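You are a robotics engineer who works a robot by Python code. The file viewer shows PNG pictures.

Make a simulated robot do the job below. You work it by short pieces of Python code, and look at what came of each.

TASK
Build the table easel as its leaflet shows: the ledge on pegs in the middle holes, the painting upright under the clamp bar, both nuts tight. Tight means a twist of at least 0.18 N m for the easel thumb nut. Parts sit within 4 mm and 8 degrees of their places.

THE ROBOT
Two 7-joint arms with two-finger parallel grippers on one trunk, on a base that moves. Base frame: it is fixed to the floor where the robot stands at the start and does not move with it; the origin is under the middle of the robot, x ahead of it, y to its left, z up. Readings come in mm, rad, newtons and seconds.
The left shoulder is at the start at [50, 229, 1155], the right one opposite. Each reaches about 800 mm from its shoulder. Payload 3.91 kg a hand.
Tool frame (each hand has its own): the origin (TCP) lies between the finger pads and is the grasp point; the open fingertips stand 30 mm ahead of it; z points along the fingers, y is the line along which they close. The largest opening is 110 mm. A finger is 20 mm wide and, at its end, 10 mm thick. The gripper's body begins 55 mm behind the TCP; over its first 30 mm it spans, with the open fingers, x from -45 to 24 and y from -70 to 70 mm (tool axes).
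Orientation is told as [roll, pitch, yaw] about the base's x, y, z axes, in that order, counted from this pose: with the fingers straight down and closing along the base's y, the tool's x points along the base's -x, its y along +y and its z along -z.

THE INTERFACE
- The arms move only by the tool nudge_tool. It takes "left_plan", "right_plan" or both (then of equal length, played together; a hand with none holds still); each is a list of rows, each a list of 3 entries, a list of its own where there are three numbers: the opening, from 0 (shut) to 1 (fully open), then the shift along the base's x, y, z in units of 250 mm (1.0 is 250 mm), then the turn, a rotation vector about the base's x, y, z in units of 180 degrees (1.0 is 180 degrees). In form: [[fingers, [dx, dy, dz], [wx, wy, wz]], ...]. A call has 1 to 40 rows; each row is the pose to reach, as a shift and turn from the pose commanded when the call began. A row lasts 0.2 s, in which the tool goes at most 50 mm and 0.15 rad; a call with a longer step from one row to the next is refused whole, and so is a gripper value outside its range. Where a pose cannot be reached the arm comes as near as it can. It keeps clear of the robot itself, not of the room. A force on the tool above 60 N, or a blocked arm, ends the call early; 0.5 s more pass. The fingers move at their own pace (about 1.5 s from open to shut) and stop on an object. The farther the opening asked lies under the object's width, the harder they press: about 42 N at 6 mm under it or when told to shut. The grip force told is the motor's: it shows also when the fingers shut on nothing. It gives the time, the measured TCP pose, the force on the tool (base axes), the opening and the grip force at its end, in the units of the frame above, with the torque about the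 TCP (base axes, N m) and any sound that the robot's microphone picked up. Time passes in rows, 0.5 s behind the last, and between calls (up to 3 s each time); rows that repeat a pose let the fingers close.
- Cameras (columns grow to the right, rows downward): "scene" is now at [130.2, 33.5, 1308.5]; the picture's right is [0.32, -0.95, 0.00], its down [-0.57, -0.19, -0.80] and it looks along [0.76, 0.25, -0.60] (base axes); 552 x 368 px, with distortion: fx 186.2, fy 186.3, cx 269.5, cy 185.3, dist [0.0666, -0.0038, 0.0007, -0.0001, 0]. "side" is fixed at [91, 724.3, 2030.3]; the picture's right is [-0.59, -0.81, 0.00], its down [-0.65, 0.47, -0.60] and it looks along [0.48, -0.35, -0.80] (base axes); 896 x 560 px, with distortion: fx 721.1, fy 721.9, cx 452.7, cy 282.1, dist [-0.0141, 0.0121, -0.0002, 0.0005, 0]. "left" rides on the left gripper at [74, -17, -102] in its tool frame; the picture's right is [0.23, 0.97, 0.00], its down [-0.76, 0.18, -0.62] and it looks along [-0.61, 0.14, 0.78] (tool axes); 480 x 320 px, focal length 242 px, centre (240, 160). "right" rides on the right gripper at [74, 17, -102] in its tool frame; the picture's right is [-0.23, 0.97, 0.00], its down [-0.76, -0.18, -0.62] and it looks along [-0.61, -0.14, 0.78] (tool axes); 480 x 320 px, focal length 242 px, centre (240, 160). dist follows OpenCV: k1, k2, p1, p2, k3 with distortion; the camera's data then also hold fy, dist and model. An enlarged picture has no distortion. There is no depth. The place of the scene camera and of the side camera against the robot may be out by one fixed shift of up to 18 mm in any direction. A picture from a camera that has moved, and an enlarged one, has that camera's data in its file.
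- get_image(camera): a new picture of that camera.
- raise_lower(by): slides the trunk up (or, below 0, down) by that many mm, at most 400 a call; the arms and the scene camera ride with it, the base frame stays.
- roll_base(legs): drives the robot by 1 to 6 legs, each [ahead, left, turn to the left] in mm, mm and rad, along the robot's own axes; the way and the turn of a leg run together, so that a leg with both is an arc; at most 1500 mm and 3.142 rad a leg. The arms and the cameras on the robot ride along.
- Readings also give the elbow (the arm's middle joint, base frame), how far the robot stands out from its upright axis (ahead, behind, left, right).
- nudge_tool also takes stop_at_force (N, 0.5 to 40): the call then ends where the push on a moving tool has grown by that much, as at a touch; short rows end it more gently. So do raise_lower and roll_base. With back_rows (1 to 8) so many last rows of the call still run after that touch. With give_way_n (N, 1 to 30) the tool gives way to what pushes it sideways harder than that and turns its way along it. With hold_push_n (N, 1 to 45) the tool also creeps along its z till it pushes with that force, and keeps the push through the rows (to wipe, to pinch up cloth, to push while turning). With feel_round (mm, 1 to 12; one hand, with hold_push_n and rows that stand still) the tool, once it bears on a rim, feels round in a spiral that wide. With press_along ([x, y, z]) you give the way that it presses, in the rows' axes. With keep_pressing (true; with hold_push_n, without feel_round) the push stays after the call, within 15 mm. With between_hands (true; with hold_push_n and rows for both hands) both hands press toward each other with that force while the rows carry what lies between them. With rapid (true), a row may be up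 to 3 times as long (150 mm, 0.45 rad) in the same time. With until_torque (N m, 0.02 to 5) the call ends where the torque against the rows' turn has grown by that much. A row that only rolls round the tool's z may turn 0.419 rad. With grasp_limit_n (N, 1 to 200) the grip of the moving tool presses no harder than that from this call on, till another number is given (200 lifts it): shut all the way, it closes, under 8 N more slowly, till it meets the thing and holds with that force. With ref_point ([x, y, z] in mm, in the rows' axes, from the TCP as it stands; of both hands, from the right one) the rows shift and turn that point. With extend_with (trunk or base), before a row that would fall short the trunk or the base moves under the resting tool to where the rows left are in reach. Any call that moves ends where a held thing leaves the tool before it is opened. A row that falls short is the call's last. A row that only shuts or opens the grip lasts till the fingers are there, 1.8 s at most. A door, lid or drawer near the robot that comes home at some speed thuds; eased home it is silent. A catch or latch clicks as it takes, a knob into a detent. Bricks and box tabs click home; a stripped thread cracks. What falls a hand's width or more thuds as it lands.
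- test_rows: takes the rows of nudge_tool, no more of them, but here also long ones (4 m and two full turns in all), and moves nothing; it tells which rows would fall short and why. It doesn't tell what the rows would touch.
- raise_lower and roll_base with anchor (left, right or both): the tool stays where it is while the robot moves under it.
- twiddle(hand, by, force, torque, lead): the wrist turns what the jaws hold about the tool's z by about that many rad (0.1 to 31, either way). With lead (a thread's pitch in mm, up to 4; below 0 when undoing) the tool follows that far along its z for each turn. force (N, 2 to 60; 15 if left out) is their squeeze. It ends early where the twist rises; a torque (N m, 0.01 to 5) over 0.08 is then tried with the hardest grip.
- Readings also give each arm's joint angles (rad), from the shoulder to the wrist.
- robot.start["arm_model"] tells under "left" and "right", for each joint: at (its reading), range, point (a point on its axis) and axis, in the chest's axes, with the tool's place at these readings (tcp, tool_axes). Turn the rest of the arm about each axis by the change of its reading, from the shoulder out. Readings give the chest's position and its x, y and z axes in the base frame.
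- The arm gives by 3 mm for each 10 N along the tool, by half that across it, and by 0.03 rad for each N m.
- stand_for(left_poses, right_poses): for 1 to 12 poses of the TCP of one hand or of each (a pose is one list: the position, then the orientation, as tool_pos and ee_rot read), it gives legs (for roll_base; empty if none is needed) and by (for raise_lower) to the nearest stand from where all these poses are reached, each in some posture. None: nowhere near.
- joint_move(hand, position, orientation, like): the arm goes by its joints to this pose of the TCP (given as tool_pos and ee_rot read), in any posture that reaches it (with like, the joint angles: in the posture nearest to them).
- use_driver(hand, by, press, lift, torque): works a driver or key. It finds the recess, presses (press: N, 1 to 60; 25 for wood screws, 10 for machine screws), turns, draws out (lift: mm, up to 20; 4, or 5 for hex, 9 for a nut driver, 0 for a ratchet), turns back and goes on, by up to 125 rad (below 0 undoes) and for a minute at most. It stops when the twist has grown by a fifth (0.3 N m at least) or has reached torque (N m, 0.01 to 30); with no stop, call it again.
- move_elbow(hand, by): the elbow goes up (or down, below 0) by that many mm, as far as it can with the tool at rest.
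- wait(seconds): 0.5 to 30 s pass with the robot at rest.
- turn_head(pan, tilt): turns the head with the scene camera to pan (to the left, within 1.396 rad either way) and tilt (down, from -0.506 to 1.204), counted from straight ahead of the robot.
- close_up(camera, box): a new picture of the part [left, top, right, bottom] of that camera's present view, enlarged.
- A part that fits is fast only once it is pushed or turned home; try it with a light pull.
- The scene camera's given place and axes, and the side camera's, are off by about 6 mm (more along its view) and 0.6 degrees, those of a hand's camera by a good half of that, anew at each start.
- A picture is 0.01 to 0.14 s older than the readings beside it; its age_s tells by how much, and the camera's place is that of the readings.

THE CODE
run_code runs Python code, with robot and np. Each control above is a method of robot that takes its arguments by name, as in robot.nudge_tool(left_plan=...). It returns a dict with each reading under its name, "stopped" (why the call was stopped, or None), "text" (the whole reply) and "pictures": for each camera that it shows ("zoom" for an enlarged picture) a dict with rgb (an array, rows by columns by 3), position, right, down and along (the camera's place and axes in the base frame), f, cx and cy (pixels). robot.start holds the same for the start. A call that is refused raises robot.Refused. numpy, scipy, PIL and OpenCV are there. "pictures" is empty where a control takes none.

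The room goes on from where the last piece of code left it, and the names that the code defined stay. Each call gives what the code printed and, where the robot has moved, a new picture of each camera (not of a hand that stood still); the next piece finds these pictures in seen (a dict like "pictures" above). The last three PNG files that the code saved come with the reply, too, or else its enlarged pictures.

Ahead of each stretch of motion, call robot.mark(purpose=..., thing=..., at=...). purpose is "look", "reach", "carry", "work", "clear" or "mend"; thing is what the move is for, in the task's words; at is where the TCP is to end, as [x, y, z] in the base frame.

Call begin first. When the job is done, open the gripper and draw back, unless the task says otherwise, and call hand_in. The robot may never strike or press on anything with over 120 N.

Request:
begin()

```text
The code runs in /workdir/runs/start0.
clock: 0.0
left_tool_pos: [314.7, 158.7, 1148.4]
left_ee_rot: [-0.002, 0.0, 0.001]
left_force: [-0.3, 0.2, -0.2]
left_ft_torque: [-0.02, -0.01, -0.03]
left_finger_gap: 110.0
left_grip_force: 0.1
left_joint angles: [2.019, 0.819, -1.391, 2.135, -1.026, 1.813, -1.728]
left_elbow: [251.7, 441.3, 1256.8]
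right_tool_pos: [396.7, -122.9, 1122.9]
right_ee_rot: [0.0, 0.0, 0.0]
right_force: [-0.7, 0.4, -0.9]
right_ft_torque: [-0.01, 0.0, 0.0]
right_finger_gap: 110.0
right_grip_force: 0.1
right_joint angles: [1.639, 0.578, -1.133, 1.866, -1.363, 2.005, -1.794]
right_elbow: [317.5, -382.2, 1182.6]
trunk travel left (down, up): [-375.0, 128.0]
robot x, y, heading: [1.4, 0.4, -0.0]
stands out: [443.0, 295.0, 505.0, 451.0]
chest position: [-0.3, -0.1, 1154.9]
chest axes: [[1.0, 0.0, 0.0], [0.0, 1.0, 0.0], [0.0, 0.0, 1.0]]
head pan, tilt: [0.321, 0.639]
at 0 s; pictures: scene, right, left, side
```

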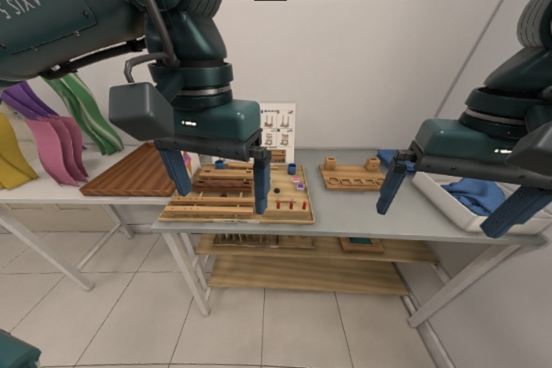

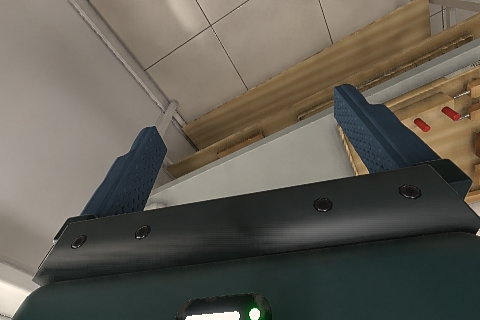

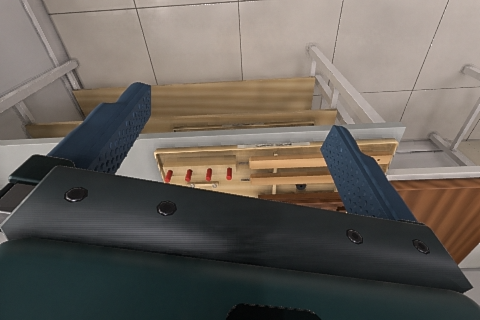

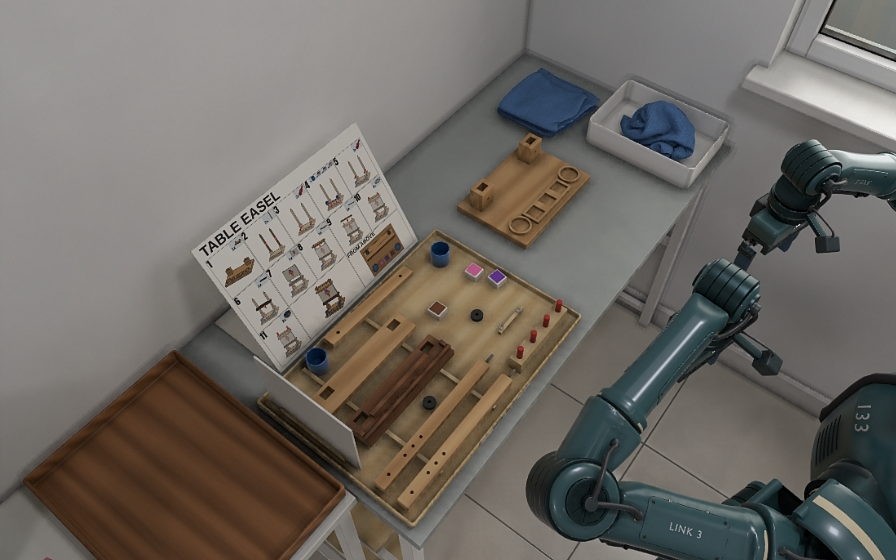

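```python
import os, json
from PIL import Image
print(os.getcwd())
print(robot.start.keys())
print(robot.start['arm_model'])
for k,v in robot.start['pictures'].items():
    print(k,{a:b for a,b in v.items() if a!='rgb'})
r=robot.close_up(camera='side',box=[185,115,425,375])
print(r['text'])
z=r['pictures']['zoom']
print(z['rgb'].shape,{a:b for a,b in z.items() if a!='rgb'})
```

```text
/workdir/runs/start0
dict_keys(['stopped', 'text', 'clock', 'left_tool_pos', 'left_ee_rot', 'left_force', 'left_ft_torque', 'left_finger_gap', 'left_grip_force', 'left_joint angles', 'left_elbow', 'right_tool_pos', 'right_ee_rot', 'right_force', 'right_ft_torque', 'right_finger_gap', 'right_grip_force', 'right_joint angles', 'right_elbow', 'trunk travel left (down, up)', 'robot x, y, heading', 'stands out', 'chest position', 'chest axes', 'head pan, tilt', 'pictures', 'arm_model'])
{'left': {'at': [2.02022, 0.81856, -1.39138, 2.13367, -1.0259, 1.81322, -1.72735], 'range': [[-1.15192, 2.96706], [-0.40143, 2.56563], [-2.56563, 2.56563], [0.03491, 2.51327], [-2.86234, 2.86234], [-2.00713, 2.00713], [-3.00197, 3.00197]], 'point': [[50.0, 164.6, 0.0], [50.0, 229.0, 0.0], [107.2, 296.9, 27.6], [252.2, 441.9, 101.5], [283.4, 355.1, 134.7], [314.7, 159.6, 184.0], [314.7, 159.5, 129.0]], 'axis': [[0.0, -1.0, 0.0], [-0.4344, 0.0, 0.9007], [-0.6154, -0.7302, -0.2968], [0.5447, -0.1219, -0.8297], [-0.1533, 0.9582, -0.2415], [0.9874, 0.1581, 0.0003], [-0.0006, 0.0013, 1.0]], 'slides': [False, False, False, False, False, False, False], 'tcp': [314.8, 159.4, -6.0], 'tool_axes': [[-1.0, -0.0023, -0.0006], [-0.0023, 1.0, -0.0013], [0.0006, -0.0013, -1.0]]}, 'right': {'at': [1.63886, 0.5777, -1.1322, 1.86523, -1.3624, 2.00521, -1.79507], 'range': [[-1.15192, 2.96706], [-0.40143, 2.56563], [-2.56563, 2.56563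], [0.03491, 2.51327], [-2.86234, 2.86234], [-2.00713, 2.00713], [-3.00197, 3.00197]], 'point': [[50.0, -164.6, 0.0], [50.0, -229.0, 0.0], [127.7, -279.8, 5.3], [318.4, -383.1, 26.8], [356.4, -304.3, 71.0], [397.6, -123.9, 156.9], [397.6, -123.9, 101.9]], 'axis': [[0.0, -1.0, 0.0], [0.068, 0.0, -0.9977], [0.8358, -0.5461, 0.057], [-0.293, -0.3557, 0.8875], [0.2019, 0.8843, 0.4211], [-0.9749, 0.2224, 0.0003], [-0.0003, 0.0003, -1.0]], 'slides': [False, False, False, False, False, False, False], 'tcp': [397.6, -123.8, -33.1], 'tool_axes': [[-1.0, 0.0001, 0.0003], [0.0001, 1.0, 0.0003], [-0.0003, 0.0003, -1.0]]}}
scene {'position': array([ 130.2,   33.5, 1308.5]), 'right': array([ 0.3154, -0.9489,  0.    ]), 'down': array([-0.5657, -0.188 , -0.8029]), 'along': array([ 0.7619,  0.2533, -0.5961]), 'f': 186.2, 'cx': 269.5, 'cy': 185.3, 'fy': 186.3, 'dist': array([ 0.0666, -0.0038,  0.0007, -0.0001,  0.    ]), 'model': 'radial', 'age_s': 0.023}
right {'position': array([ 322.4, -105.9, 1223.5]), 'right': array([ 0.2254,  0.9743, -0.0012]), 'down': array([ 0.7619, -0.1754,  0.6235]), 'along': array([ 0.6073, -0.1415, -0.7818]), 'f': 242.3, 'cx': 240.0, 'cy': 160.0, 'age_s': 0.026}
left {'position': array([ 241.1,  142.2, 1252.9]), 'right': array([-0.2291,  0.9734, -0.0016]), 'down': array([0.7607, 0.1801, 0.6236]), 'along': array([ 0.6073,  0.1417, -0.7817]), 'f': 242.3, 'cx': 240.0, 'cy': 160.0, 'age_s': 0.032}
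side {'position': array([  91. ,  724.3, 2030.3]), 'right': array([-0.5868, -0.8098,  0.    ]), 'down': array([-0.6495,  0.4706, -0.5972]), 'along': array([ 0.4836, -0.3504, -0.8021]), 'f': 721.1, 'cx': 452.7, 'cy': 282.1, 'fy': 721.9, 'dist': array([-0.0141,  0.0121, -0.0002,  0.0005,  0.    ]), 'model': 'radial', 'age_s': 0.043}
2.16 times; it has an f, cx and cy of its own
(563, 896, 3) {'position': array([  91. ,  724.3, 2030.3]), 'right': array([-0.5868, -0.8098,  0.    ]), 'down': array([-0.6495,  0.4706, -0.5972]), 'along': array([ 0.4836, -0.3504, -0.8021]), 'f': 1559.9, 'cx': 768.2, 'cy': 361.9, 'age_s': 0.043}
at 0 s; pictures: 002_zoom.png
```

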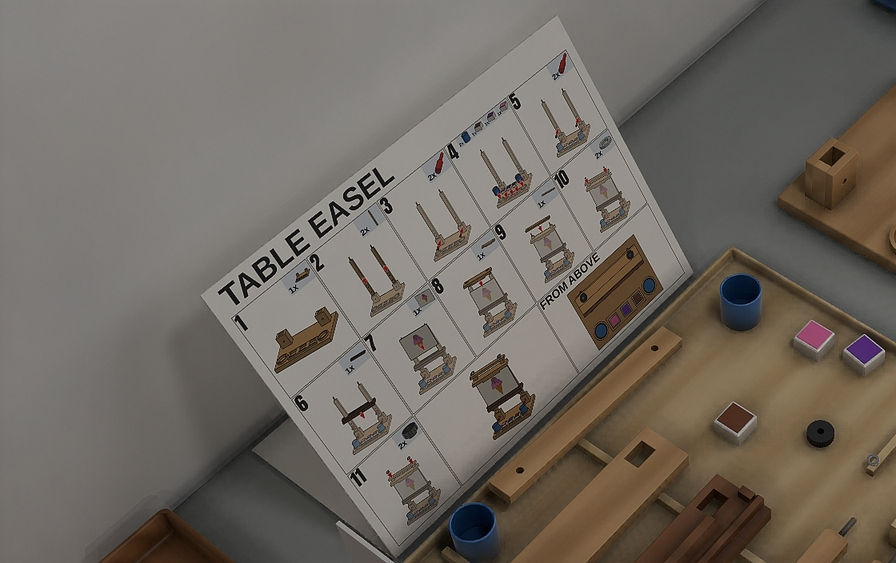

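```python
import cv2
def cam(p): return {a:b for a,b in p.items() if a!='rgb'}
def ray(p,u,v):
    x=(u-p['cx'])/p['f']; y=(v-p['cy'])/p.get('fy',p['f'])
    if 'dist' in p and p.get('dist') is not None and np.any(p['dist']):
        K=np.array([[p['f'],0,p['cx']],[0,p.get('fy',p['f']),p['cy']],[0,0,1.]])
        xy=cv2.undistortPoints(np.array([[[u,v]]],float),K,np.array(p['dist'],float))[0,0]
        x,y=xy
    d=np.array(p['right'])*x+np.array(p['down'])*y+np.array(p['along'])
    return np.array(p['position'],float), d/np.linalg.norm(d)
def proj(p,X):
    X=np.atleast_2d(np.array(X,float))-np.array(p['position'])
    x=X@np.array(p['right']); y=X@np.array(p['down']); zz=X@np.array(p['along'])
    x=x/zz;y=y/zz
    if 'dist' in p and p.get('dist') is not None:
        k1,k2,p1,p2,k3=p['dist']; r2=x*x+y*y
        rad=1+k1*r2+k2*r2*r2+k3*r2**3
        x,y=x*rad+2*p1*x*y+p2*(r2+2*x*x), y*rad+p1*(r2+2*y*y)+2*p2*x*y
    return np.stack([p['f']*x+p['cx'],p.get('fy',p['f'])*y+p['cy']],-1)
def onz(p,u,v,z):
    o,d=ray(p,u,v); return o+d*(z-o[2])/d[2]
def tri(obs):
    A=np.zeros((3,3));b=np.zeros(3);R=[]
    for p,u,v in obs:
        o,d=ray(p,u,v);M=np.eye(3)-np.outer(d,d);A+=M;b+=M@o;R.append((o,M))
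    X=np.linalg.solve(A,b)
    return X,[np.linalg.norm(M@(X-o)) for o,M in R]
def save(name,img): Image.fromarray(img).save(name)
def zoom(camera,box):
    return robot.close_up(camera=camera,box=[int(b) for b in box])['pictures']['zoom']
S0=robot.start['pictures']['side']
# mosaic of side camera at 6x on the leaflet
tiles=[]
for (l,t) in [(185,190),(185,270),(270,110),(270,190),(270,270),(185,150),(300,150),(300,220)]:
    tiles.append(zoom('side',[l,t,l+149,t+93]))
print([t['rgb'].shape for t in tiles],cam(tiles[0]))
```

```text
[(563, 896, 3), (563, 896, 3), (563, 896, 3), (563, 896, 3), (563, 896, 3), (563, 896, 3), (563, 896, 3), (563, 896, 3)] {'position': array([  91. ,  724.3, 2030.3]), 'right': array([-0.5868, -0.8098,  0.    ]), 'down': array([-0.6495,  0.4706, -0.5972]), 'along': array([ 0.4836, -0.3504, -0.8021]), 'f': 4319.2, 'cx': 1607.3, 'cy': 554.9, 'age_s': 0.043}
at 0 s; pictures: 008_zoom.png, 009_zoom.png, 010_zoom.png
```

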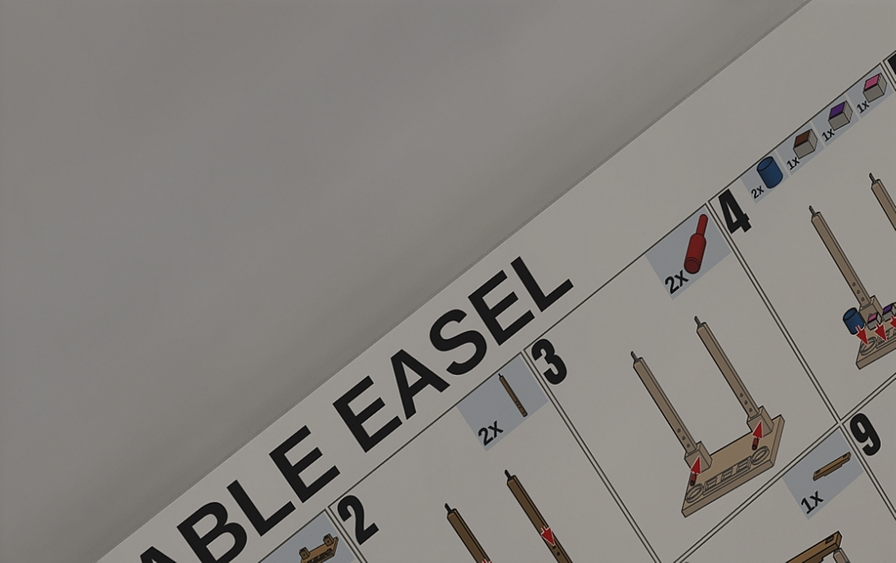

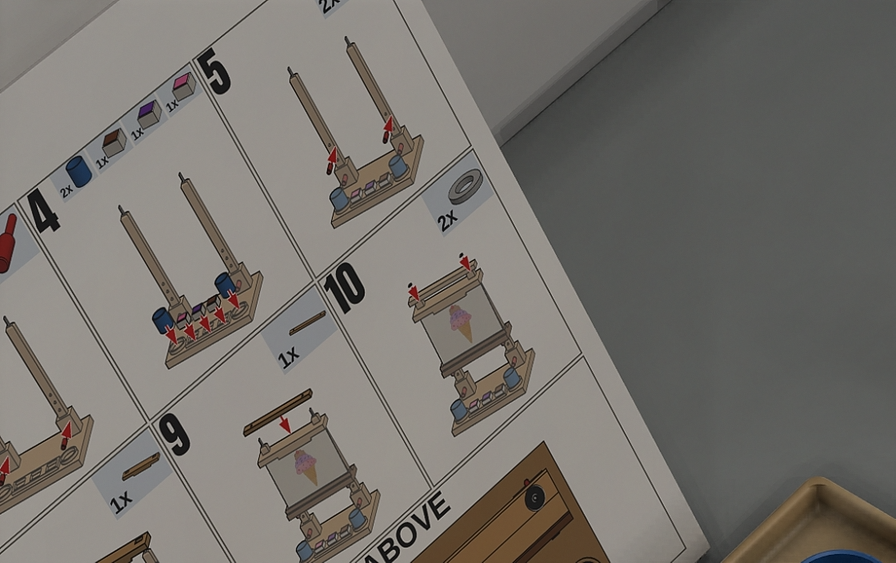

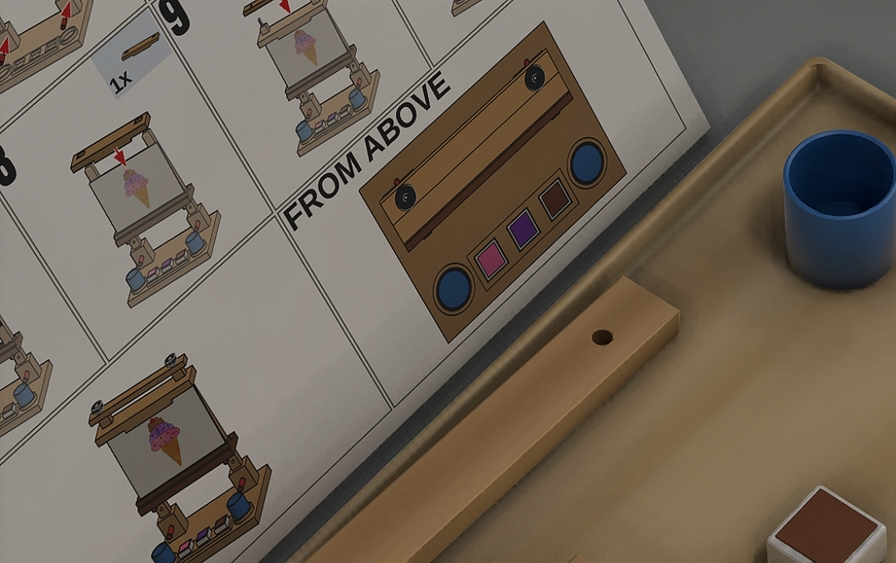

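```python
def mosaic(camera,l,t,r,b,w=149,h=93,step=(130,80)):
    T=[]
    y=t
    while True:
        x=l
        while True:
            T.append(zoom(camera,[x,y,x+w,y+h]))
            if x+w>=r: break
            x+=step[0]
        if y+h>=b: break
        y+=step[1]
    return T
def render(T,P):
    # P: HxWx3 world points -> image from the best tile
    H,W,_=P.shape
    out=np.zeros((H,W,3),np.uint8); best=np.full((H,W),-1e9)
    for t in T:
        uv=proj(t,P.reshape(-1,3)).reshape(H,W,2).astype(np.float32)
        h,w,_=t['rgb'].shape
        m=np.minimum(np.minimum(uv[...,0],w-1-uv[...,0]),np.minimum(uv[...,1],h-1-uv[...,1]))
        im=cv2.remap(t['rgb'],uv[...,0],uv[...,1],cv2.INTER_CUBIC)
        s=(m>best)&(m>=0)
        out[s]=im[s]; best[s]=m[s]
    return out
TL=mosaic('side',180,115,425,375)
# leaflet corners in the first zoom
zc=[(202,296),(557,15),(693,272),(392,560)]
dirs=[ray(z,*c)[1] for c in zc]
o=z['position']
src=np.array([[0,0],[1,0],[1,1],[0,1]],np.float32)
Hh=cv2.getPerspectiveTransform(src,np.array(zc,np.float32))
def leaf(u0,v0,u1,v1,W,H):
    U,V=np.meshgrid(np.linspace(u0,u1,W),np.linspace(v0,v1,H))
    q=cv2.perspectiveTransform(np.stack([U,V],-1).reshape(-1,1,2).astype(np.float32),Hh).reshape(H,W,2)
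    x=(q[...,0]-z['cx'])/z['f']; y=(q[...,1]-z['cy'])/z['f']
    P=o+1000*(x[...,None]*z['right']+y[...,None]*z['down']+z['along'])
    im=render(TL,P).astype(float)
    return np.clip(im*1.6,0,255).astype(np.uint8)
save('leaf_all.png',leaf(0,0,1,1,1500,1150))
save('leaf_a.png',leaf(0,0.08,0.6,0.66,1600,1200))
save('leaf_b.png',leaf(0.4,0.08,1,0.66,1600,1200))
```

```text
at 0 s; pictures: leaf_all.png, leaf_a.png, leaf_b.png
```

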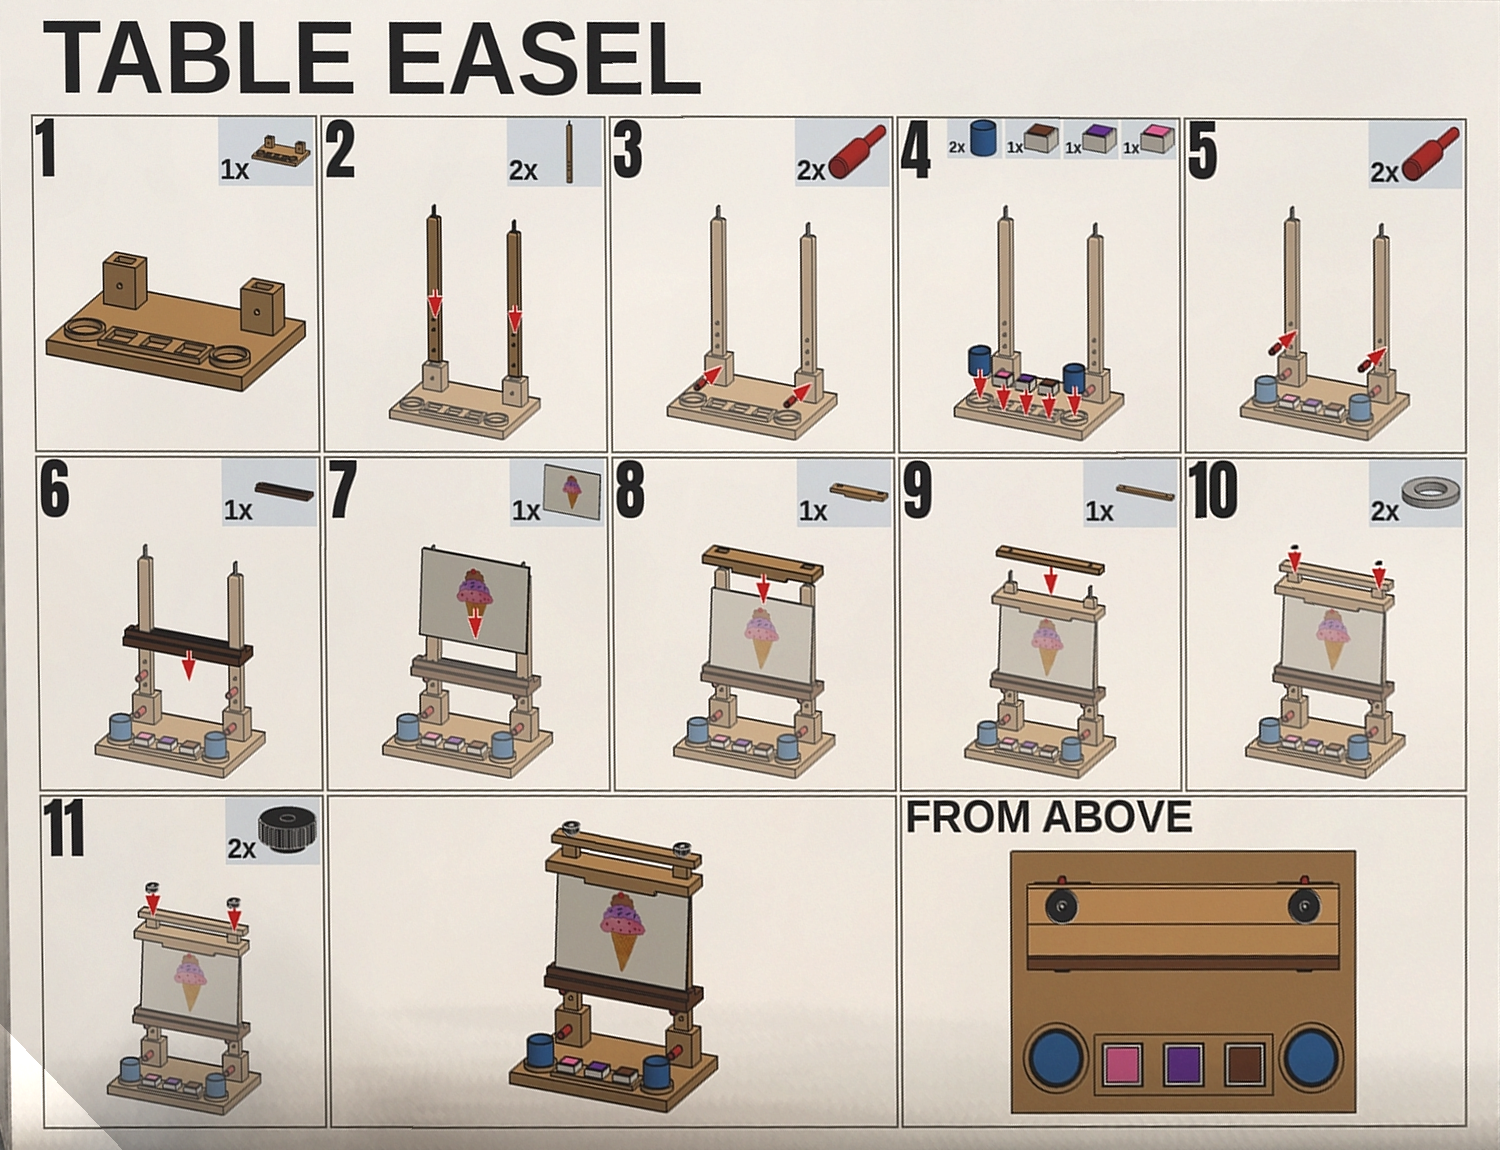

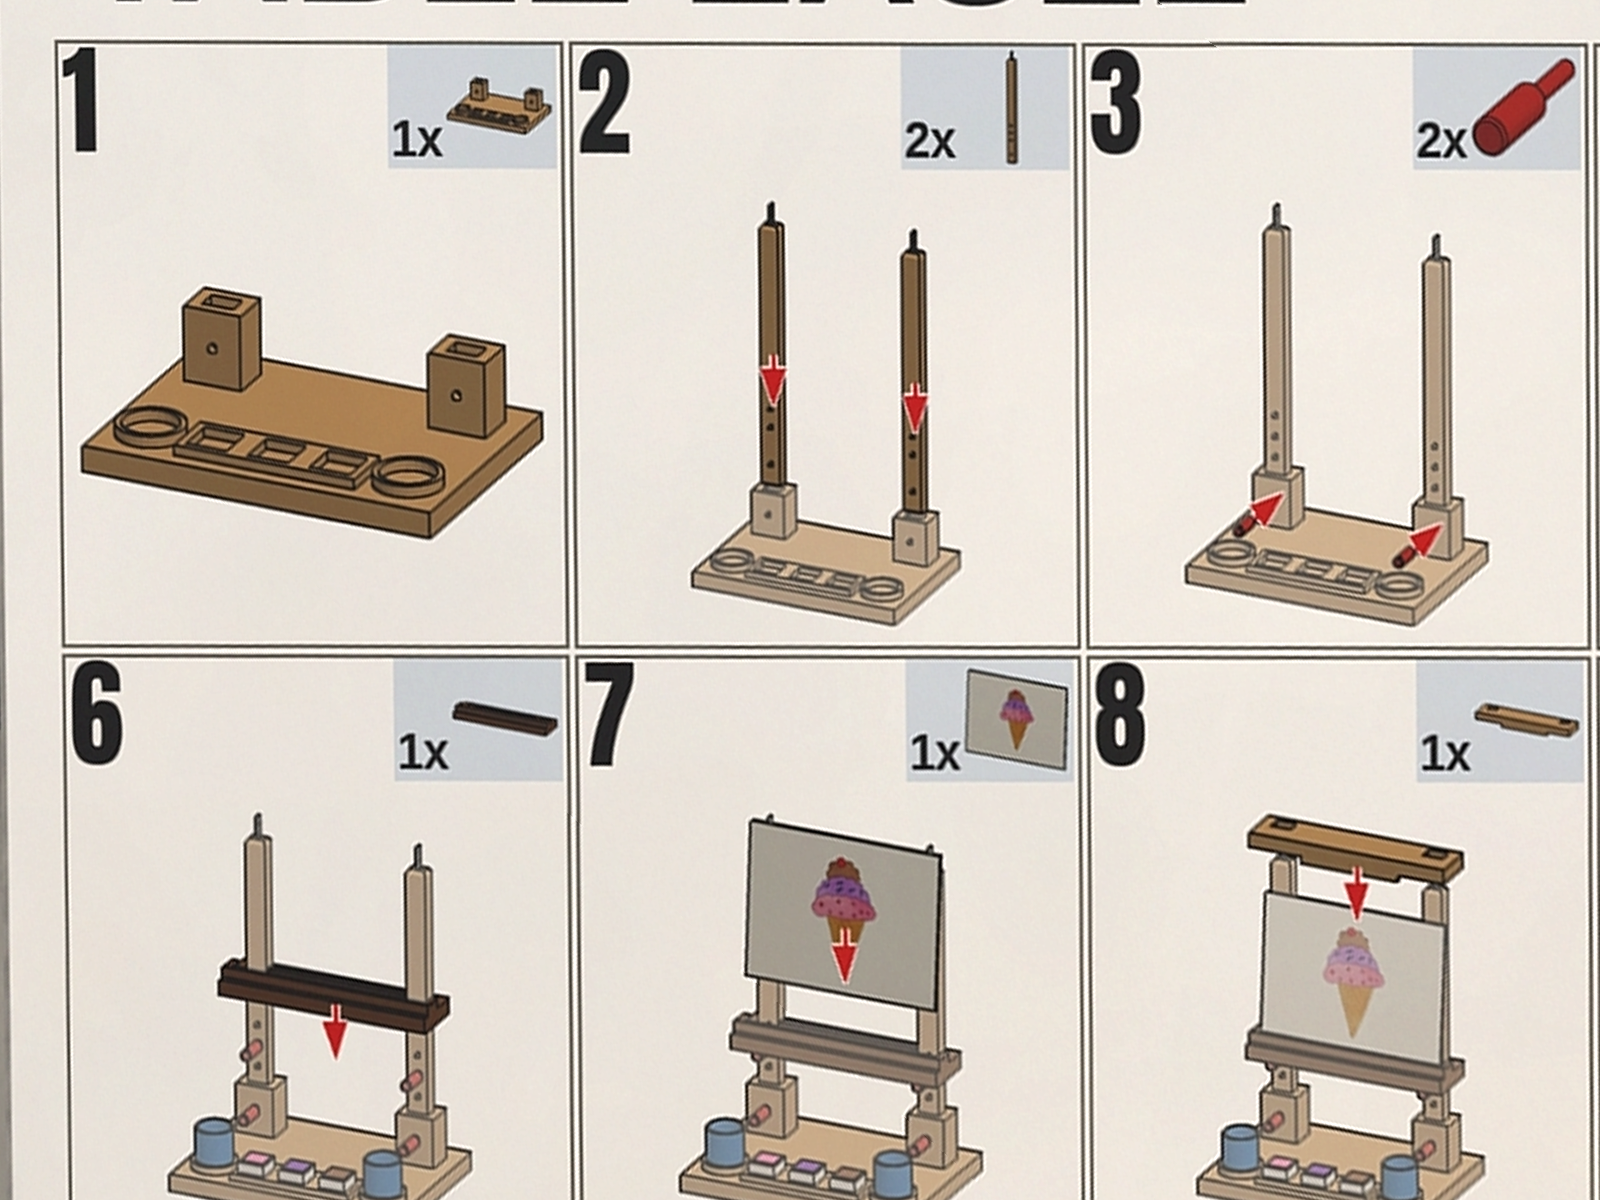

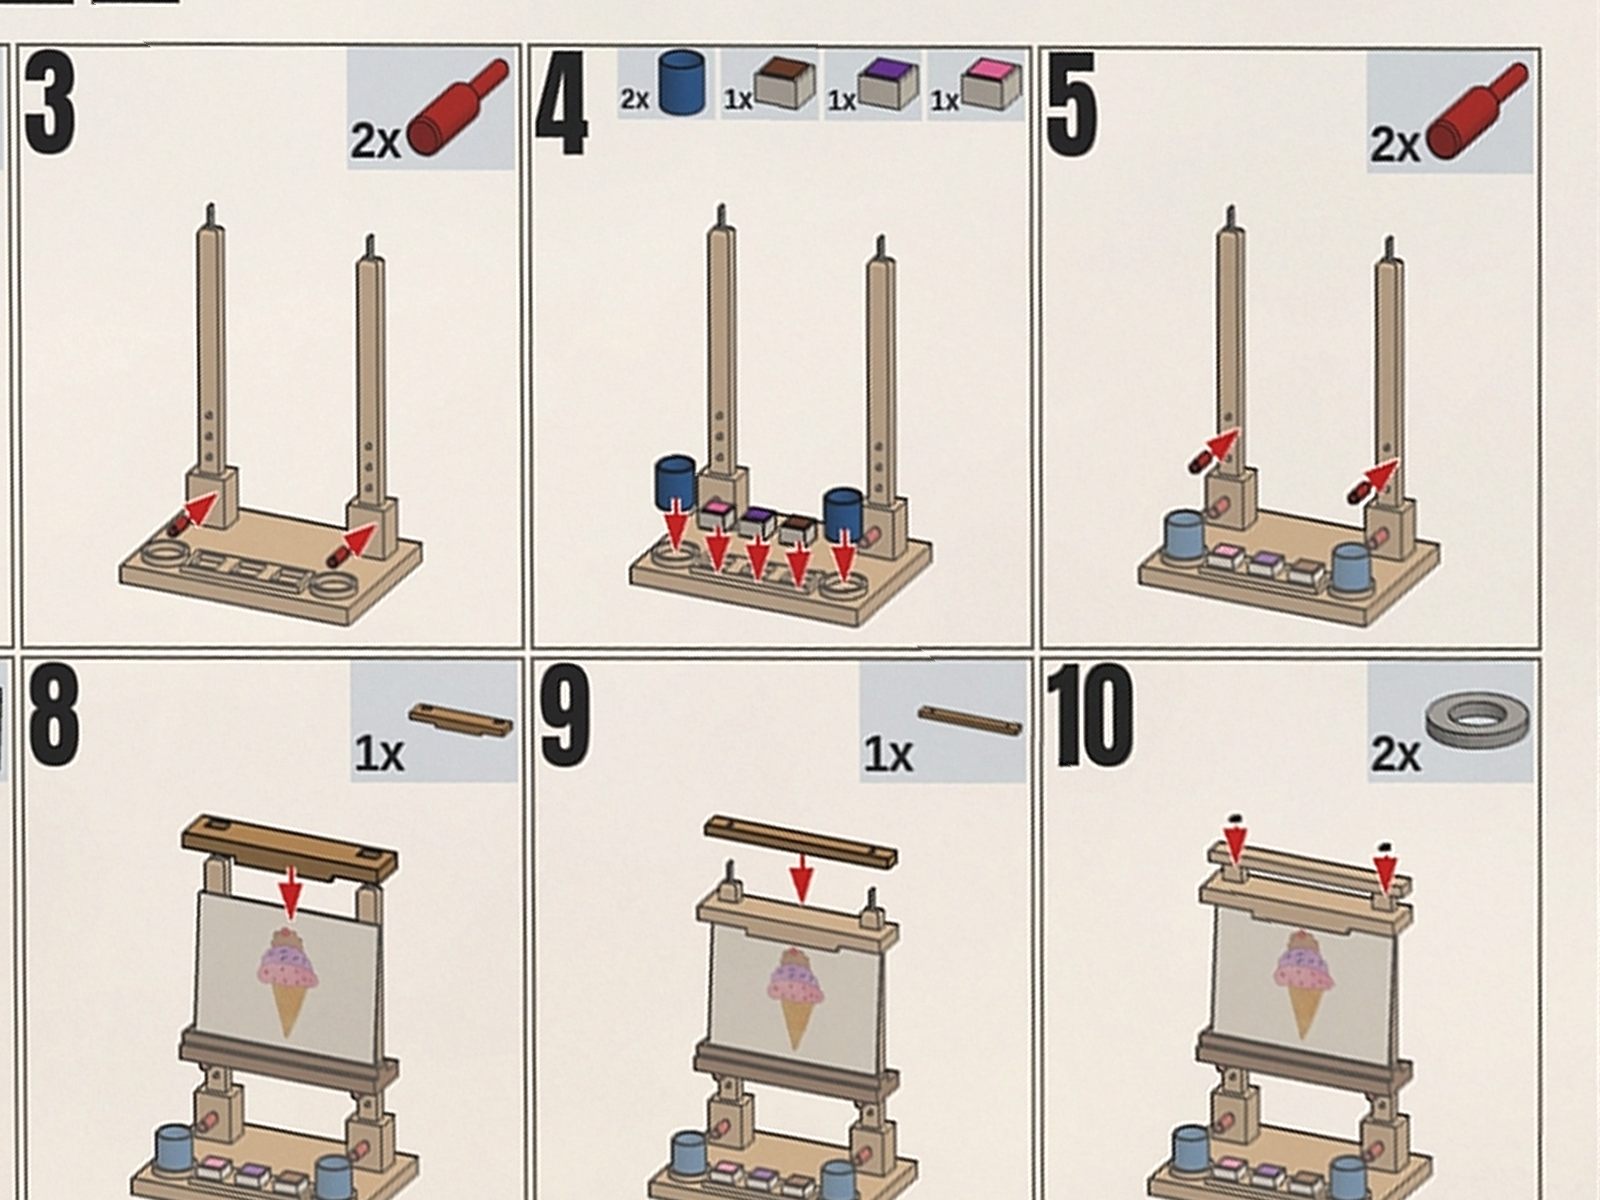

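```python
save('leaf_c.png',leaf(0.25,0.68,1,1,1800,620))
TT=mosaic('side',245,215,600,535)
def viewmos(T,l,t,r,b,s,gain=1.5):
    U,V=np.meshgrid(np.arange(l,r,1/s),np.arange(t,b,1/s))
    x=(U-S0['cx'])/S0['f']; y=(V-S0['cy'])/S0['f']
    P=S0['position']+1000*(x[...,None]*S0['right']+y[...,None]*S0['down']+S0['along'])
    return np.clip(render(T,P)*gain,0,255).astype(np.uint8)
save('tray.png',viewmos(TT,245,215,600,535,5))
TB=mosaic('side',445,115,605,260)
save('base.png',viewmos(TB,445,115,605,260,6))
```

```text
at 0 s; pictures: leaf_c.png, tray.png, base.png
```

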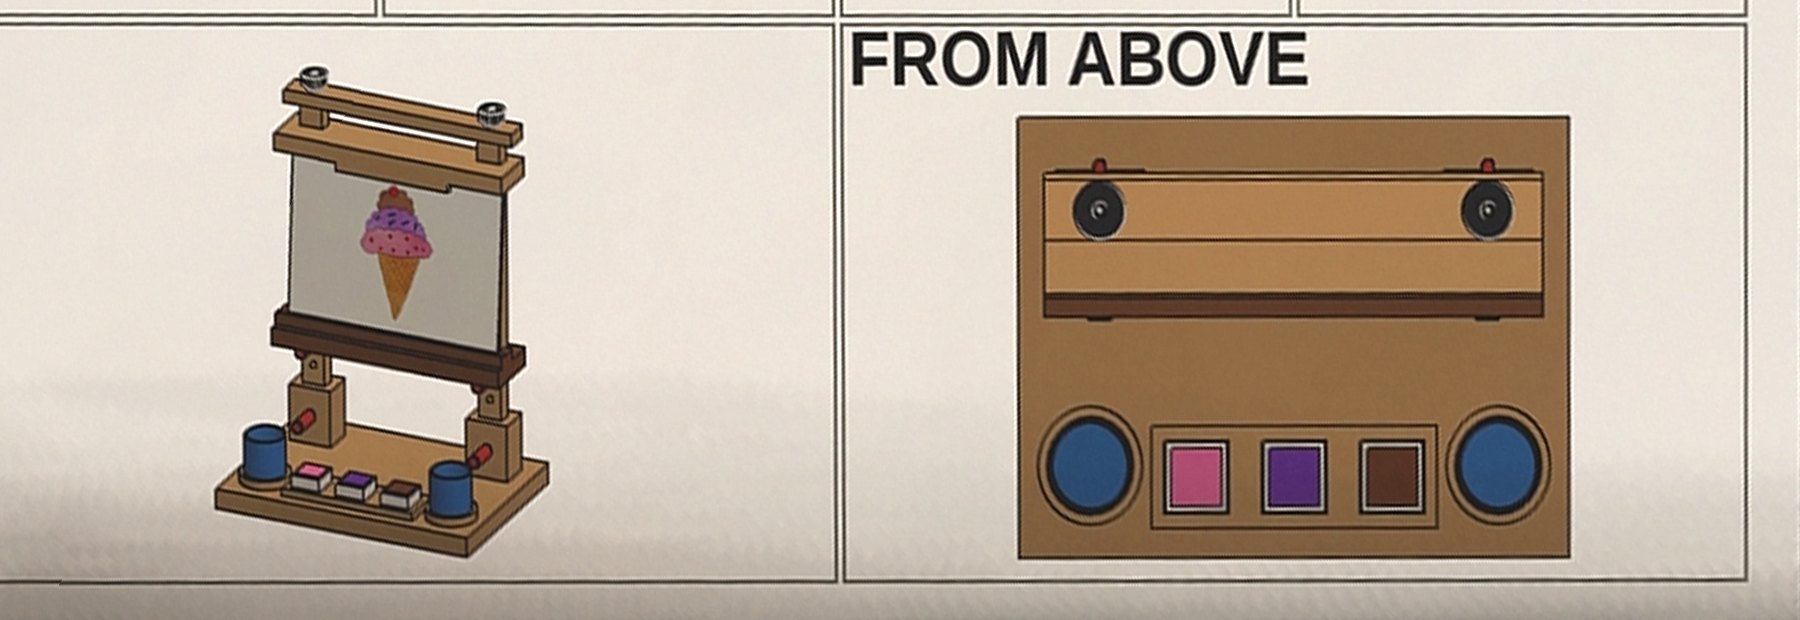

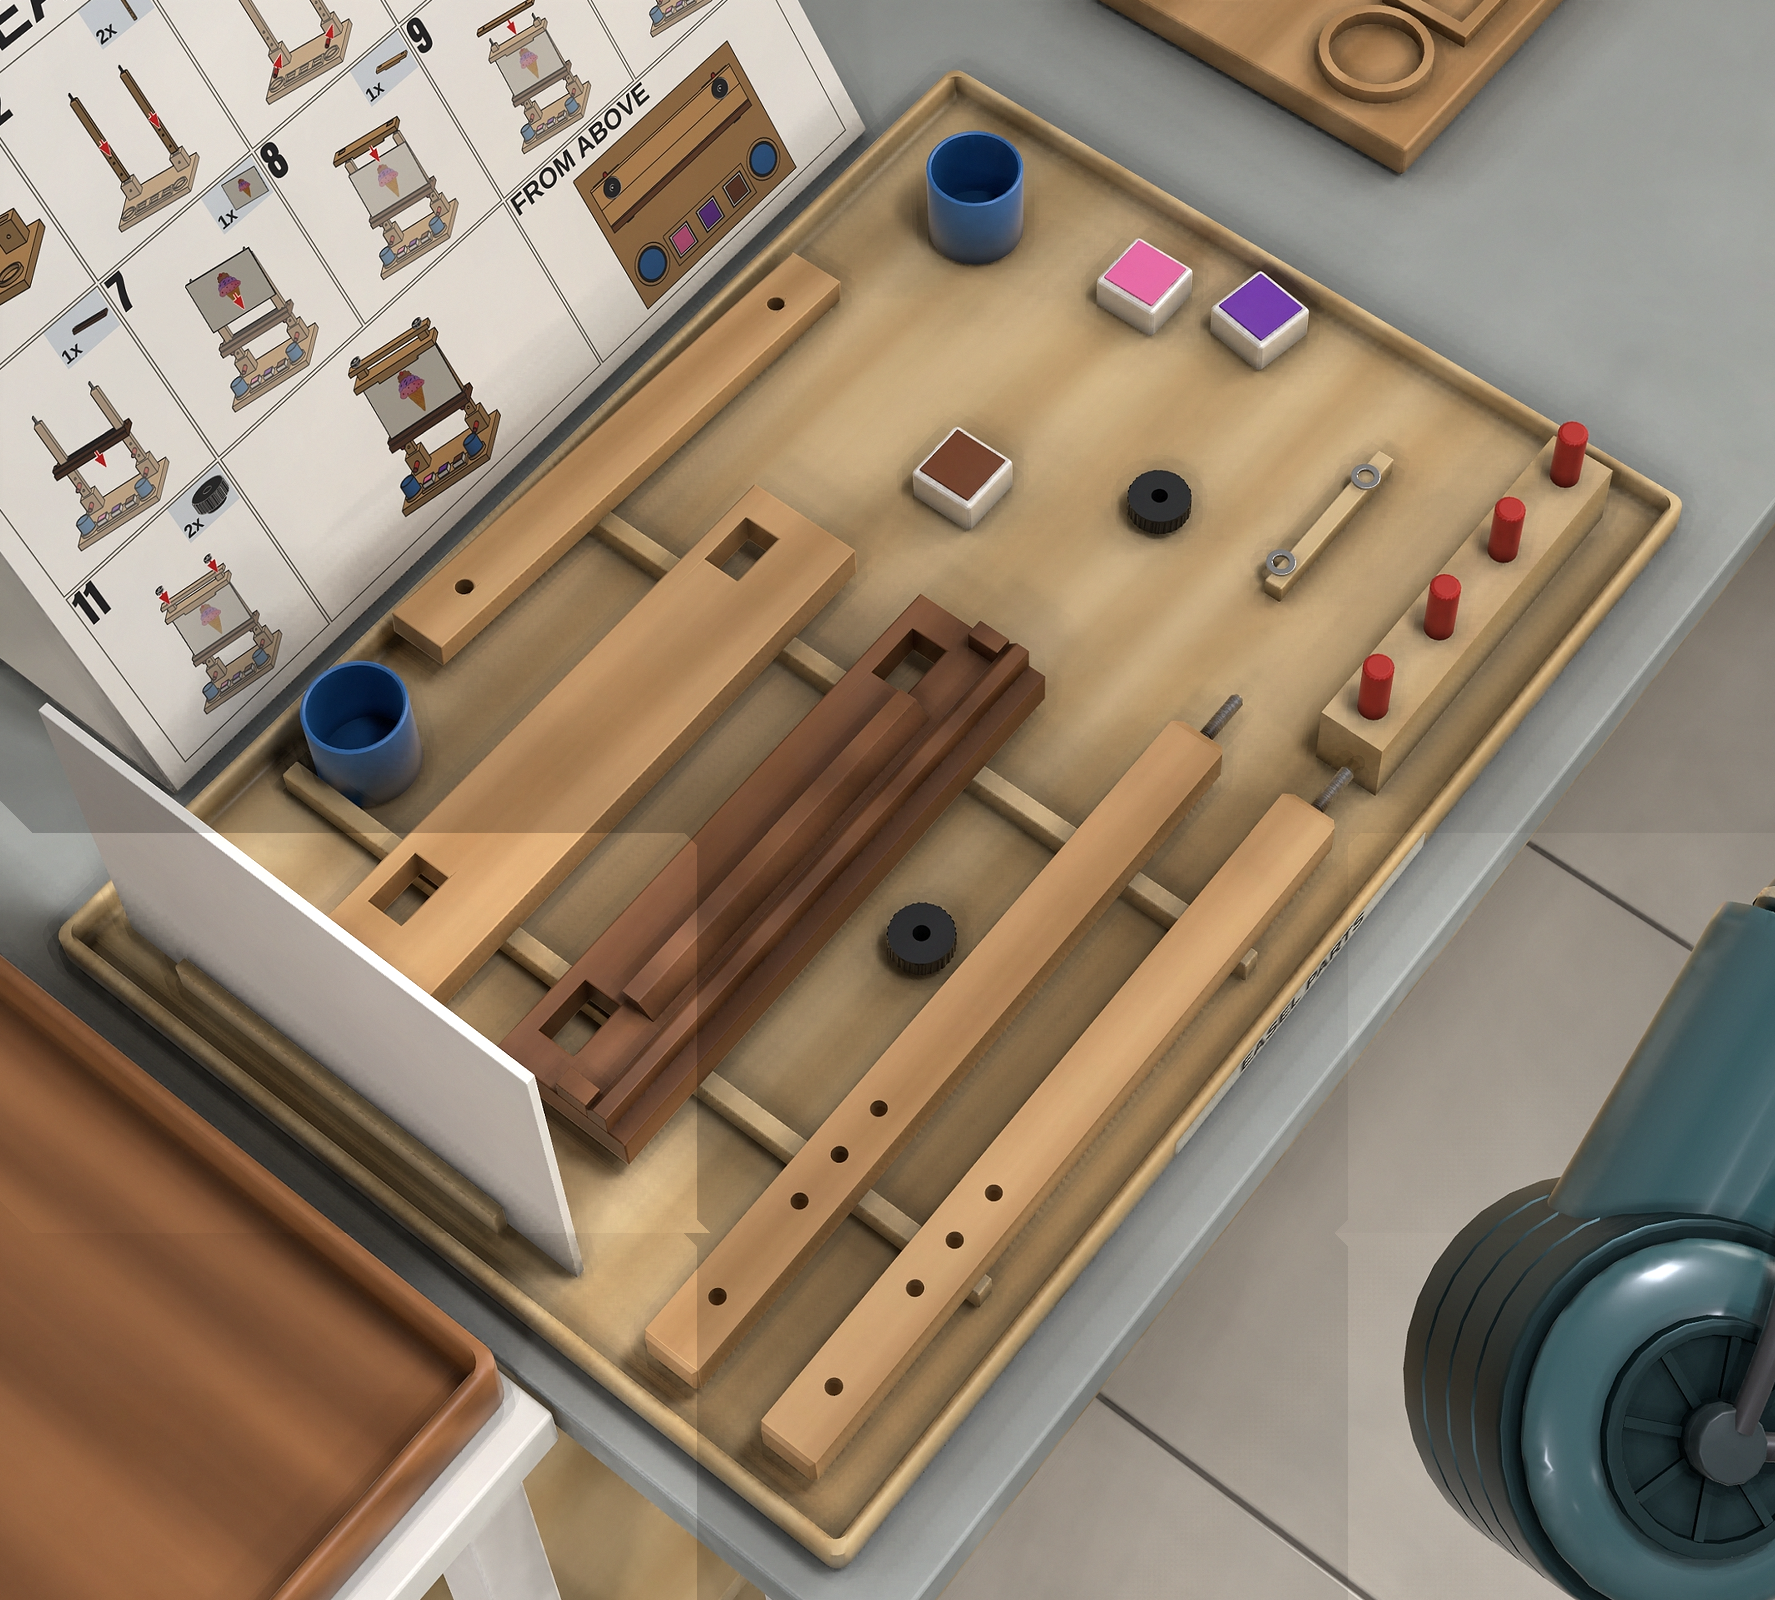

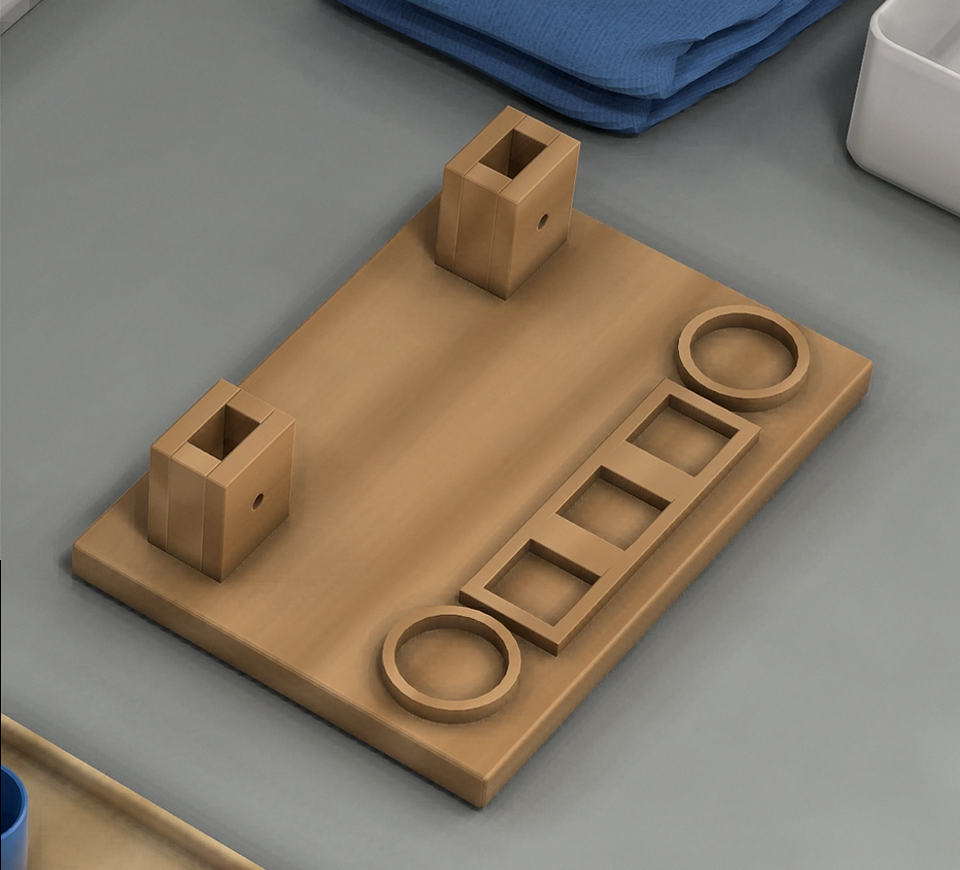

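```python
C0=robot.start['pictures']['scene']
cA=zoom('scene',[150,140,330,240])
cB=zoom('scene',[305,140,400,203])
cC=zoom('scene',[240,155,332,230])
for c in (cA,cB,cC): print(c['rgb'].shape,cam(c))
def up(p,s=2,g=1.3): return np.clip(cv2.resize(p['rgb'],None,fx=s,fy=s,interpolation=cv2.INTER_CUBIC)*g,0,255).astype(np.uint8)
save('cA.png',up(cA,3));save('cB.png',up(cB));save('cC.png',up(cC))
```

```text
(372, 552, 3) {'position': array([ 130.2,   33.5, 1308.5]), 'right': array([ 0.3154, -0.9489,  0.    ]), 'down': array([-0.5657, -0.188 , -0.8029]), 'along': array([ 0.7619,  0.2533, -0.5961]), 'f': 582.1, 'cx': 364.0, 'cy': 171.6, 'age_s': 0.023}
(372, 552, 3) {'position': array([ 130.2,   33.5, 1308.5]), 'right': array([ 0.3154, -0.9489,  0.    ]), 'down': array([-0.5657, -0.188 , -0.8029]), 'along': array([ 0.7619,  0.2533, -0.5961]), 'f': 1106.1, 'cx': -205.2, 'cy': 267.4, 'age_s': 0.023}
(372, 552, 3) {'position': array([ 130.2,   33.5, 1308.5]), 'right': array([ 0.3154, -0.9489,  0.    ]), 'down': array([-0.5657, -0.188 , -0.8029]), 'along': array([ 0.7619,  0.2533, -0.5961]), 'f': 928.8, 'cx': 194.5, 'cy': 150.6, 'age_s': 0.023}
at 0 s; pictures: cA.png, cB.png, cC.png
```

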